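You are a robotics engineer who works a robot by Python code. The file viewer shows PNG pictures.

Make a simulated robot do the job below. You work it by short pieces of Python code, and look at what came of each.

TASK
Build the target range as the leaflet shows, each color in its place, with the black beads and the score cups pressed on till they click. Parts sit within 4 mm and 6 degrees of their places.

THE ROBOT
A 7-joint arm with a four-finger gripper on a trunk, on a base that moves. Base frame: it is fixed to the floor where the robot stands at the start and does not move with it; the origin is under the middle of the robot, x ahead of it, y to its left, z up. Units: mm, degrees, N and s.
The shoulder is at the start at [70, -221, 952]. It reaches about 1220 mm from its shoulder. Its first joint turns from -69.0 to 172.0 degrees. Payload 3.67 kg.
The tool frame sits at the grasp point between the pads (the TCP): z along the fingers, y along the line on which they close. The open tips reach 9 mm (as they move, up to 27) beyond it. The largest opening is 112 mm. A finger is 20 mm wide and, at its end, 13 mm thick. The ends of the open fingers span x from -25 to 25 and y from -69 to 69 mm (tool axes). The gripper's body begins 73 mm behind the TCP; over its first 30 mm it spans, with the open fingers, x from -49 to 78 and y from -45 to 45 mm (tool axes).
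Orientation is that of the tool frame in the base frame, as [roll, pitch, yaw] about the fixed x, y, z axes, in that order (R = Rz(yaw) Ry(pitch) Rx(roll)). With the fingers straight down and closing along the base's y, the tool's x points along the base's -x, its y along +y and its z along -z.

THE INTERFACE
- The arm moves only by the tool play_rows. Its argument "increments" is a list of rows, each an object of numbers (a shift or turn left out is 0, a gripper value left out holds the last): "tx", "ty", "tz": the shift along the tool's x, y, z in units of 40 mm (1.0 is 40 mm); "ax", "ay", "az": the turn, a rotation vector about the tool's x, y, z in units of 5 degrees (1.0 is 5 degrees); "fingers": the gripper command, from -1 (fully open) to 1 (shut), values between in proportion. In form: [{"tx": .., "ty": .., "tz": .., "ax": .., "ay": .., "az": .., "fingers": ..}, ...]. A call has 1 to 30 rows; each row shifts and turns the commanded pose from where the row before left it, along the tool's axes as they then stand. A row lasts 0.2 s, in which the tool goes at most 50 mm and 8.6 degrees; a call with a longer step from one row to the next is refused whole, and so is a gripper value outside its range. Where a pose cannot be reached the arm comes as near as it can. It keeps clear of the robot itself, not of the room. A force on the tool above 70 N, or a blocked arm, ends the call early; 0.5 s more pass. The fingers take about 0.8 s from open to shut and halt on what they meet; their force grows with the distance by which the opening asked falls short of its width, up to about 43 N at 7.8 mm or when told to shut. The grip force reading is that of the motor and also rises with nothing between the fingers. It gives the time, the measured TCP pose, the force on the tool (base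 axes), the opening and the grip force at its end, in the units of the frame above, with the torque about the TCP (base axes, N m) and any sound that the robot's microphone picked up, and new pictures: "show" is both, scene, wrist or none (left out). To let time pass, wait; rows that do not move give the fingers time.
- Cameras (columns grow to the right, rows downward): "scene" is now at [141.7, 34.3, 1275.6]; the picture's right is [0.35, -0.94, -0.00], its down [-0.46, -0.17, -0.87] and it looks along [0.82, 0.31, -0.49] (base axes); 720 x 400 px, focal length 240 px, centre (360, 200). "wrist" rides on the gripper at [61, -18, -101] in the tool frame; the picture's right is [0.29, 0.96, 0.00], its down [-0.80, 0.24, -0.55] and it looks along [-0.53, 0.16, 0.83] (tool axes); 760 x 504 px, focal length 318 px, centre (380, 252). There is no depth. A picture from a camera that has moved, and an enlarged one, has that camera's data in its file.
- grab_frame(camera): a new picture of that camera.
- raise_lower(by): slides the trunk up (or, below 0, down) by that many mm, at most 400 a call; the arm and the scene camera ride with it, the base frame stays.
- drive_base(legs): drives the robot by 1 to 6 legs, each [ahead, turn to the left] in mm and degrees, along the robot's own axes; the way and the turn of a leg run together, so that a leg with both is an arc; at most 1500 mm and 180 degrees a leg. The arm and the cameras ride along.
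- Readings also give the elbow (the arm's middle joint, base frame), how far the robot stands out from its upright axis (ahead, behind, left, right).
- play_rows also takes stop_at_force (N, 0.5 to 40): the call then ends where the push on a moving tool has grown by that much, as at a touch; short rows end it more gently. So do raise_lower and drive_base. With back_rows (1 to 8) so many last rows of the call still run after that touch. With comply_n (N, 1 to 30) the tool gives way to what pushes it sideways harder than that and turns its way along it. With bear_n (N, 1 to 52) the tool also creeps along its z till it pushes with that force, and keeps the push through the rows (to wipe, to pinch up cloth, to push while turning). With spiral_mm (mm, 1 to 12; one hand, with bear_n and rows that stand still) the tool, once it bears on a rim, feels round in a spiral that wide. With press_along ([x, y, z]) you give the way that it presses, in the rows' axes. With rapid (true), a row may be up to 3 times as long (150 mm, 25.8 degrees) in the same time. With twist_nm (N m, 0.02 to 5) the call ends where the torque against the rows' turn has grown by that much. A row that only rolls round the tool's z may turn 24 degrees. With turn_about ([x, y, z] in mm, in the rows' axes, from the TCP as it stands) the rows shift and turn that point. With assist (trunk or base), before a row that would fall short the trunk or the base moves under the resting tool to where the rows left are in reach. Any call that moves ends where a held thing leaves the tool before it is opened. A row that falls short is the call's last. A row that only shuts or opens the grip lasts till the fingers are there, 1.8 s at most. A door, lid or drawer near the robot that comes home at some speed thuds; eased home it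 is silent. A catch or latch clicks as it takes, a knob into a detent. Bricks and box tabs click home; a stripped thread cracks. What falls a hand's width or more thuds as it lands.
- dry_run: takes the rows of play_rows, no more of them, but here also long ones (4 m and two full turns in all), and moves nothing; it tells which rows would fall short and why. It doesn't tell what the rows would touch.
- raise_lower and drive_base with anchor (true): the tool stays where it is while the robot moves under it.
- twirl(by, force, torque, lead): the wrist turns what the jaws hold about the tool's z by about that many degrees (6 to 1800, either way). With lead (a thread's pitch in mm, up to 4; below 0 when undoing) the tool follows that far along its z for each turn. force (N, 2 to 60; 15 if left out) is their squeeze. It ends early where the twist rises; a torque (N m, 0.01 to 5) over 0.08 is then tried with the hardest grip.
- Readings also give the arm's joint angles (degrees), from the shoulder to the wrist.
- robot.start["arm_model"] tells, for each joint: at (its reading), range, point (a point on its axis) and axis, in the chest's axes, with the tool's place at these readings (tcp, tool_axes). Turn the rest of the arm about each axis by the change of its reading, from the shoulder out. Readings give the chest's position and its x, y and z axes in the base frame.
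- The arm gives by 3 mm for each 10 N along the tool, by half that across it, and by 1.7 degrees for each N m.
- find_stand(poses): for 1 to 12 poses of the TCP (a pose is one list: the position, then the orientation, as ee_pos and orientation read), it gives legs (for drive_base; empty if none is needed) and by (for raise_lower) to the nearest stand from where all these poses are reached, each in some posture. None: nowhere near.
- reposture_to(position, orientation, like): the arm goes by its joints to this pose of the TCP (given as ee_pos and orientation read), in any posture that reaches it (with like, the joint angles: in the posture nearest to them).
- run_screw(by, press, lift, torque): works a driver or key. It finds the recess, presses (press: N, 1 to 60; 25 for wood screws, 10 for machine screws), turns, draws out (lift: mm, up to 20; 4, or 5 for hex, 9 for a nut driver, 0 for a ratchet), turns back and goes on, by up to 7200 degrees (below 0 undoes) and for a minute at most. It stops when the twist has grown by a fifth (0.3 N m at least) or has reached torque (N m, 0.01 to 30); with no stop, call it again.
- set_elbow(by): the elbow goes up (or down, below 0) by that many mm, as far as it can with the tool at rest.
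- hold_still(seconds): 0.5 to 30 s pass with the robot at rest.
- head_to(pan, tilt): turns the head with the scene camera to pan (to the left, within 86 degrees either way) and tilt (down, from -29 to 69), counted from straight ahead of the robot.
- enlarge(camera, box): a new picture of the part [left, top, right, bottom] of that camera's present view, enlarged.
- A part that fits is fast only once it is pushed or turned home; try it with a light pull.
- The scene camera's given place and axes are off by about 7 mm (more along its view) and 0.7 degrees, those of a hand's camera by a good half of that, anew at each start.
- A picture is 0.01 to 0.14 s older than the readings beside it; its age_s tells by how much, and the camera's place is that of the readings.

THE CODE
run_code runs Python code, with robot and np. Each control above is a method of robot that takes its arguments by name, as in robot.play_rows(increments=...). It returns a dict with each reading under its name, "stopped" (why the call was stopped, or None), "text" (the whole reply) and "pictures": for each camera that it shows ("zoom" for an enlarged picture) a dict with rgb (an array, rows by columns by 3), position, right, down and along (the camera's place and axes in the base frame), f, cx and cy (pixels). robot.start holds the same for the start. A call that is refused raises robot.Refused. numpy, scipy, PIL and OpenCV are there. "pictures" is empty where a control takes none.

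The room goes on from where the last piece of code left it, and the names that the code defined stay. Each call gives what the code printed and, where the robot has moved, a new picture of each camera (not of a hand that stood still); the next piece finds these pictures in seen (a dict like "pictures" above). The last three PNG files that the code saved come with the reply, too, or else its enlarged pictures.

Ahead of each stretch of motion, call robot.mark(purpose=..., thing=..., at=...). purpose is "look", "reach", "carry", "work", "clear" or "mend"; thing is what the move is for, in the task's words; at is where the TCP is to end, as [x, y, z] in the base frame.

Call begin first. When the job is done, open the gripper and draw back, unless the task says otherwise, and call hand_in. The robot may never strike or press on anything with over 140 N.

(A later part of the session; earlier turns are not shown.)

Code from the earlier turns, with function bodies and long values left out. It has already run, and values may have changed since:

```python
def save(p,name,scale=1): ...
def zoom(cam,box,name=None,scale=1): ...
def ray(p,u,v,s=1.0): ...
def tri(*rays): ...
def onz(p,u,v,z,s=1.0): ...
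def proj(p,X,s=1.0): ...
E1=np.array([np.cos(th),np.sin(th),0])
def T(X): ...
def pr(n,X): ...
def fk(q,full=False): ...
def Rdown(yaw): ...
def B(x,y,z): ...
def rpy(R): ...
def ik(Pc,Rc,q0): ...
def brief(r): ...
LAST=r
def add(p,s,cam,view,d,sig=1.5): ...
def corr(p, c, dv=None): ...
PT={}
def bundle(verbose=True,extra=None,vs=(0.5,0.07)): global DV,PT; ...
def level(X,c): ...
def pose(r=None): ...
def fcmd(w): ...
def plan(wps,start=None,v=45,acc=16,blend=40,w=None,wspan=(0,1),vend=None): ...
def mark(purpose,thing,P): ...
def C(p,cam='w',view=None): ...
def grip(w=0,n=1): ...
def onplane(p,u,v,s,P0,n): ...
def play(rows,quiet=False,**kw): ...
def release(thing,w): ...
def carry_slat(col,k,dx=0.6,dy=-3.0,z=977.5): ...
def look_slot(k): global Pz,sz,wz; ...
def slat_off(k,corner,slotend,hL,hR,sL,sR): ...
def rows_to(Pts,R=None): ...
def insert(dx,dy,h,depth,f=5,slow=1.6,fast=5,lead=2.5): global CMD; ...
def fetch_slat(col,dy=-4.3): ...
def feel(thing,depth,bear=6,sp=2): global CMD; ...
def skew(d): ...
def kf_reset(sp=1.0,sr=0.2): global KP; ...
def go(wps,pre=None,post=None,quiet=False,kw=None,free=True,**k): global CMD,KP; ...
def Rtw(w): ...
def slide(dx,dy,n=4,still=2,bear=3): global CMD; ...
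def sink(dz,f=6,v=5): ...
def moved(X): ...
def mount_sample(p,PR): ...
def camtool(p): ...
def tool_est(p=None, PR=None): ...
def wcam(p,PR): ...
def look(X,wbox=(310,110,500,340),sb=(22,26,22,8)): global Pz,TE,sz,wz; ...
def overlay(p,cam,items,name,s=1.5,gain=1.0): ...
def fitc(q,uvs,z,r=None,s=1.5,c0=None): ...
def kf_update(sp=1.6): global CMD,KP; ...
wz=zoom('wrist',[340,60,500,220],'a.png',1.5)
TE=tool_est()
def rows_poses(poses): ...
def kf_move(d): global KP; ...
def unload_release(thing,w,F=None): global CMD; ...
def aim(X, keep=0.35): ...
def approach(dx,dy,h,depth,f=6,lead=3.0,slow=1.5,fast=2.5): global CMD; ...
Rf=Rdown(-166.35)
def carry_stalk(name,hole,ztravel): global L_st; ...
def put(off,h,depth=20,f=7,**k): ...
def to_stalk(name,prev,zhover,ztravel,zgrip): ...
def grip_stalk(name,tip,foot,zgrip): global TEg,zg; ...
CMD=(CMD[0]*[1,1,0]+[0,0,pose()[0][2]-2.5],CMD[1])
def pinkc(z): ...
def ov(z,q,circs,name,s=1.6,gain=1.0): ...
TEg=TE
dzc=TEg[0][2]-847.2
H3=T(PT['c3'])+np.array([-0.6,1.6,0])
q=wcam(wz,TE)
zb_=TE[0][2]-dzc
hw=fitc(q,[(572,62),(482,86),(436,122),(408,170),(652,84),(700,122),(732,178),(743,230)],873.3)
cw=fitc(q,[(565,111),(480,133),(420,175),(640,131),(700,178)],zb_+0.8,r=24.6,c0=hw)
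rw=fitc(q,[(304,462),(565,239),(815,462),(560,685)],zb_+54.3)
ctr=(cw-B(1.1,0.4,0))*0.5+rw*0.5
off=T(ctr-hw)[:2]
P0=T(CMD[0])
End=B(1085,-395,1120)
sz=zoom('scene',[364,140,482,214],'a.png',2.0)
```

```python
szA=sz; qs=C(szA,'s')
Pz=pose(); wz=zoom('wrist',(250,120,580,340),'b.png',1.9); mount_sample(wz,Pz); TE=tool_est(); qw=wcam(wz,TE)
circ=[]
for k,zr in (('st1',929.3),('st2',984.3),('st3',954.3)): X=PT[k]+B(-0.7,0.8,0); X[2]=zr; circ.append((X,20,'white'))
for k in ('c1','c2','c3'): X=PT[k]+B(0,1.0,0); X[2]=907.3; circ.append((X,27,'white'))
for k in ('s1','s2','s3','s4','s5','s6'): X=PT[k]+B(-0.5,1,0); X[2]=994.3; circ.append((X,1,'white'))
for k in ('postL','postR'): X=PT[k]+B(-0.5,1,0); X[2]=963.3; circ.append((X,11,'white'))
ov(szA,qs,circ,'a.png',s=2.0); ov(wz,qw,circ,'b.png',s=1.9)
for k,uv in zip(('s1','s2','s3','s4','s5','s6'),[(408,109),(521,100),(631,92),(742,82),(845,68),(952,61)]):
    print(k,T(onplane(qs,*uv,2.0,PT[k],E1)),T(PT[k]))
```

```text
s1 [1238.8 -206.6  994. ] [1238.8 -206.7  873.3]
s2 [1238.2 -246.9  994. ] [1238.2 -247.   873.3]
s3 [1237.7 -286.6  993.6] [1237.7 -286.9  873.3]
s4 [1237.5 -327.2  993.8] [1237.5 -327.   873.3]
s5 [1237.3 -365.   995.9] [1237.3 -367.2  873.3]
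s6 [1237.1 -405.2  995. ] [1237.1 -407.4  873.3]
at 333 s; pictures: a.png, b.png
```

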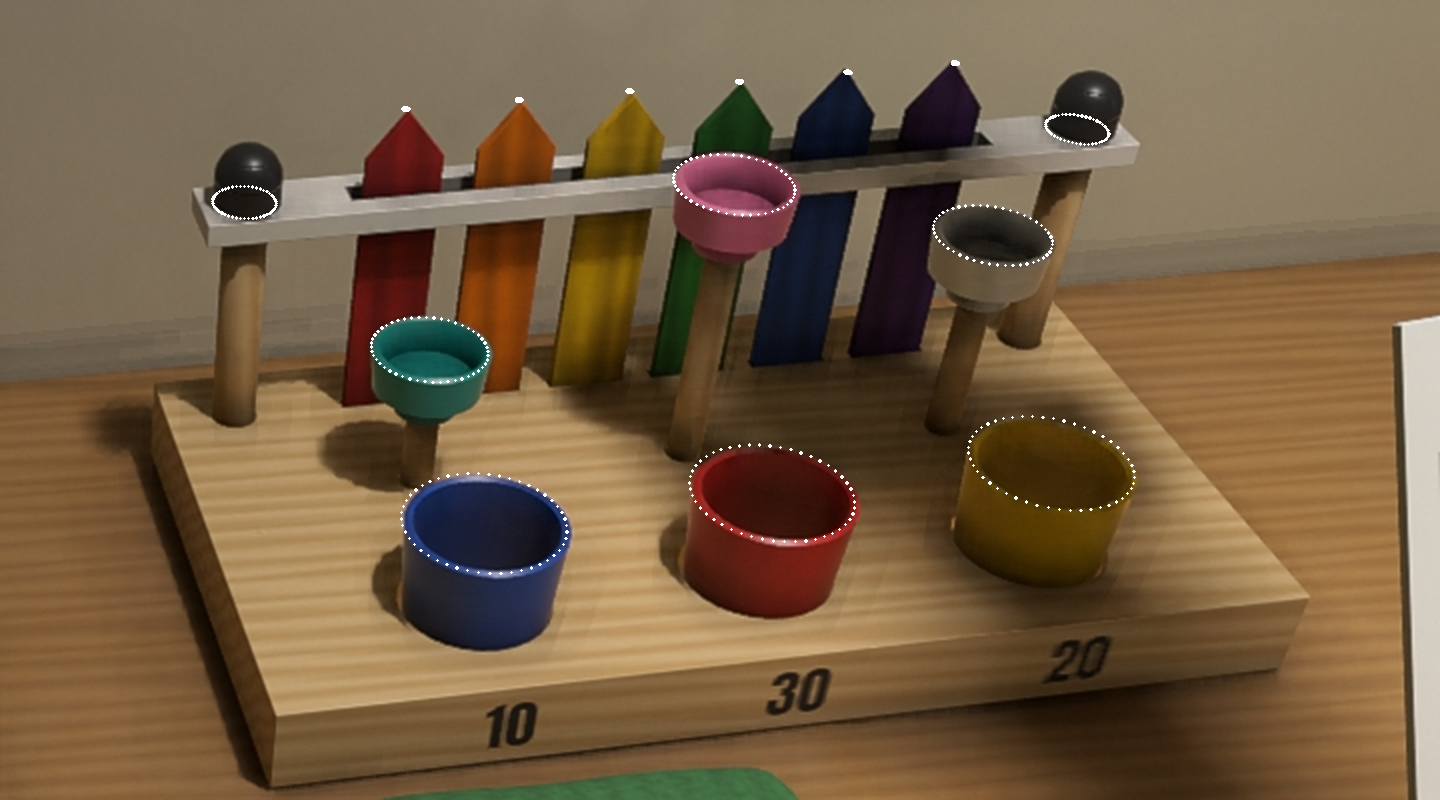

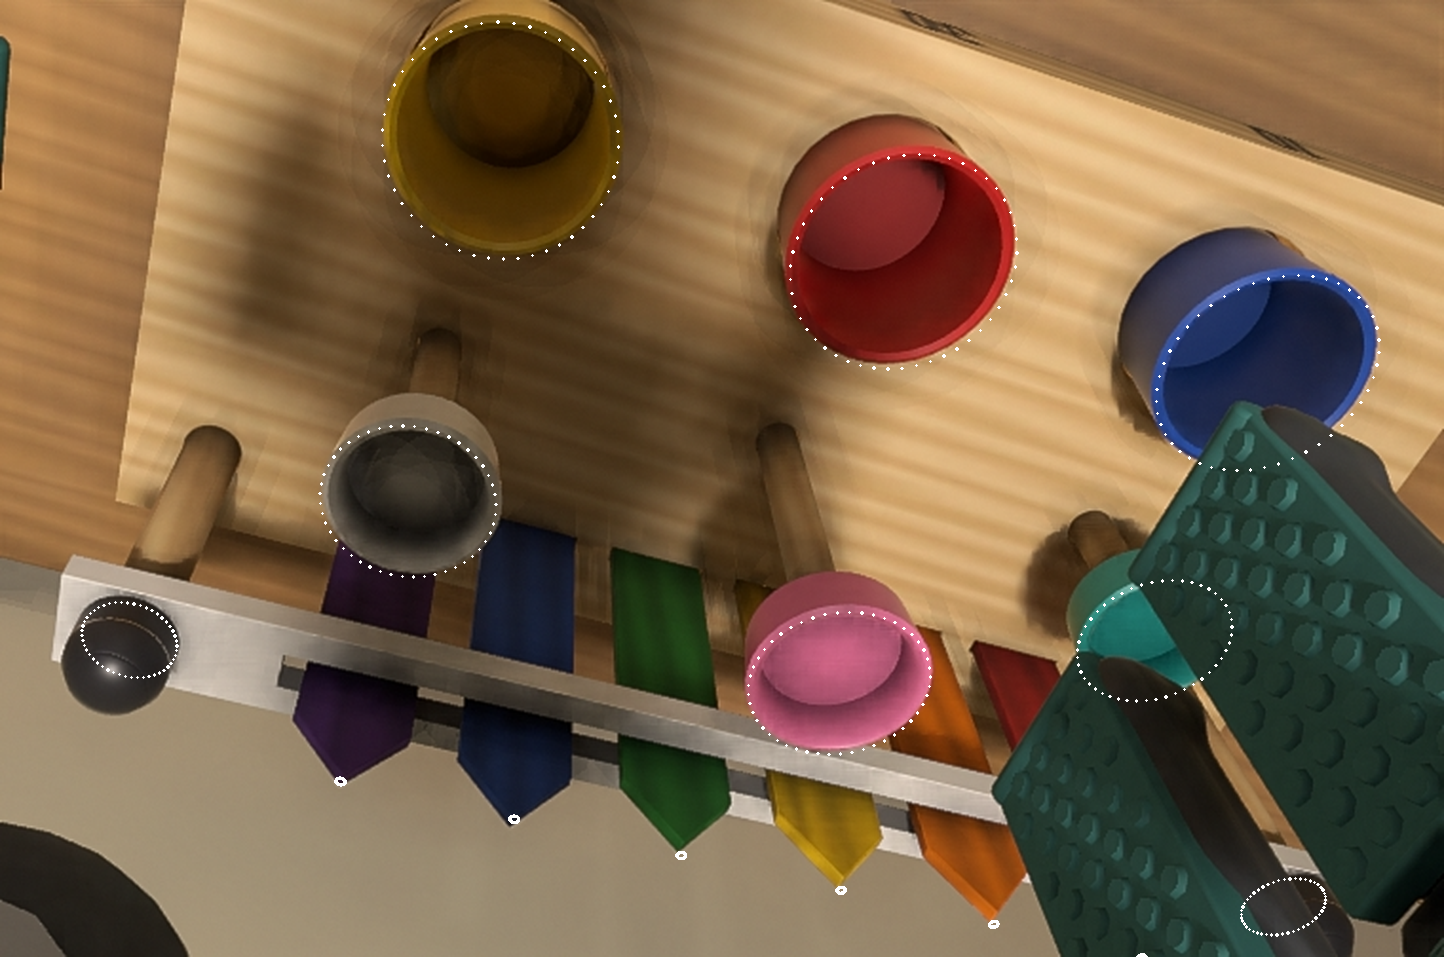

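```python
def tri2(a,b):
    (o1,d1),(o2,d2)=a,b; d1=d1/np.linalg.norm(d1); d2=d2/np.linalg.norm(d2)
    t=np.linalg.lstsq(np.stack([d1,-d2],1),o2-o1,rcond=None)[0]; A=o1+d1*t[0]; Bb=o2+d2*t[1]; return (A+Bb)/2,np.linalg.norm(A-Bb)
for k,us,uw in (('s2',(521,100),(992,921)),('s3',(631,92),(840,887)),('s4',(742,82),(680,852)),('s5',(845,68),(511,826)),('s6',(952,61),(339,782)),('postR',(1087,104),(115,663))):
    X,e=tri2(ray(qs,*us,2.0),ray(qw,*uw,1.9)); print(k,'off',T(X-PT[k])[:2],'z',round(X[2],1),'gap',round(e,2))
print('left bead',T(onplane(qs,248,175,2.0,PT['postL'],E1)),T(PT['postL']),T(PT['postR']))
z=zoom('scene',[370,148,392,168],'a.png',1.2); z=zoom('scene',[446,141,468,161],'b.png',1.2)
```

```text
s2 off [-1.   0.4] z 994.2 gap 0.61
s3 off [-0.9  0.6] z 994.0 gap 0.34
s4 off [-1.5  0.4] z 994.5 gap 0.34
s5 off [1.9 1. ] z 994.5 gap 0.58
s6 off [1. 1.] z 993.8 gap 1.31
postR off [-1.5  0.4] z 973.7 gap 0.59
left bead [1239.2 -151.5  973.7] [1239.2 -151.7  873.3] [1236.5 -462.3  873.3]
at 333 s; pictures: a.png, b.png
```

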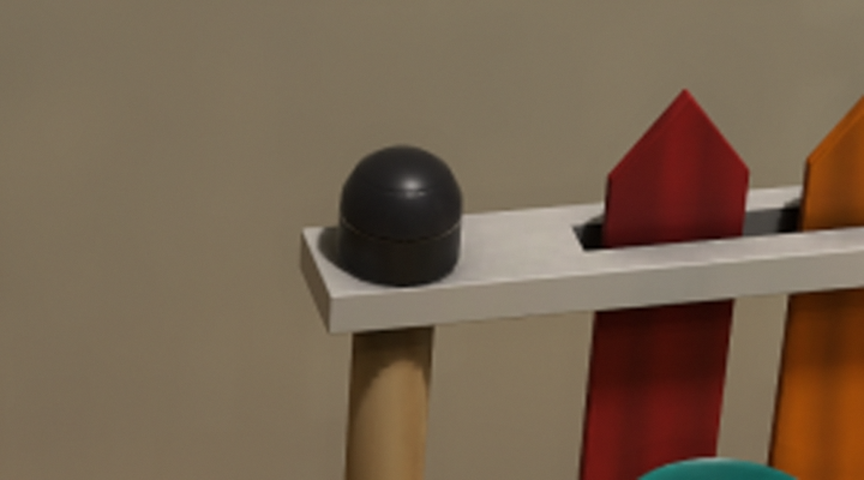

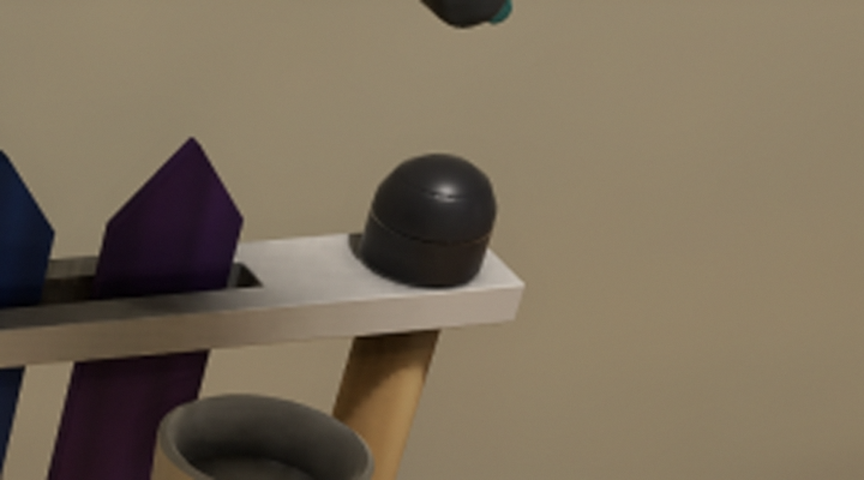

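Request:
hand_in()

```text
Handed in.
```

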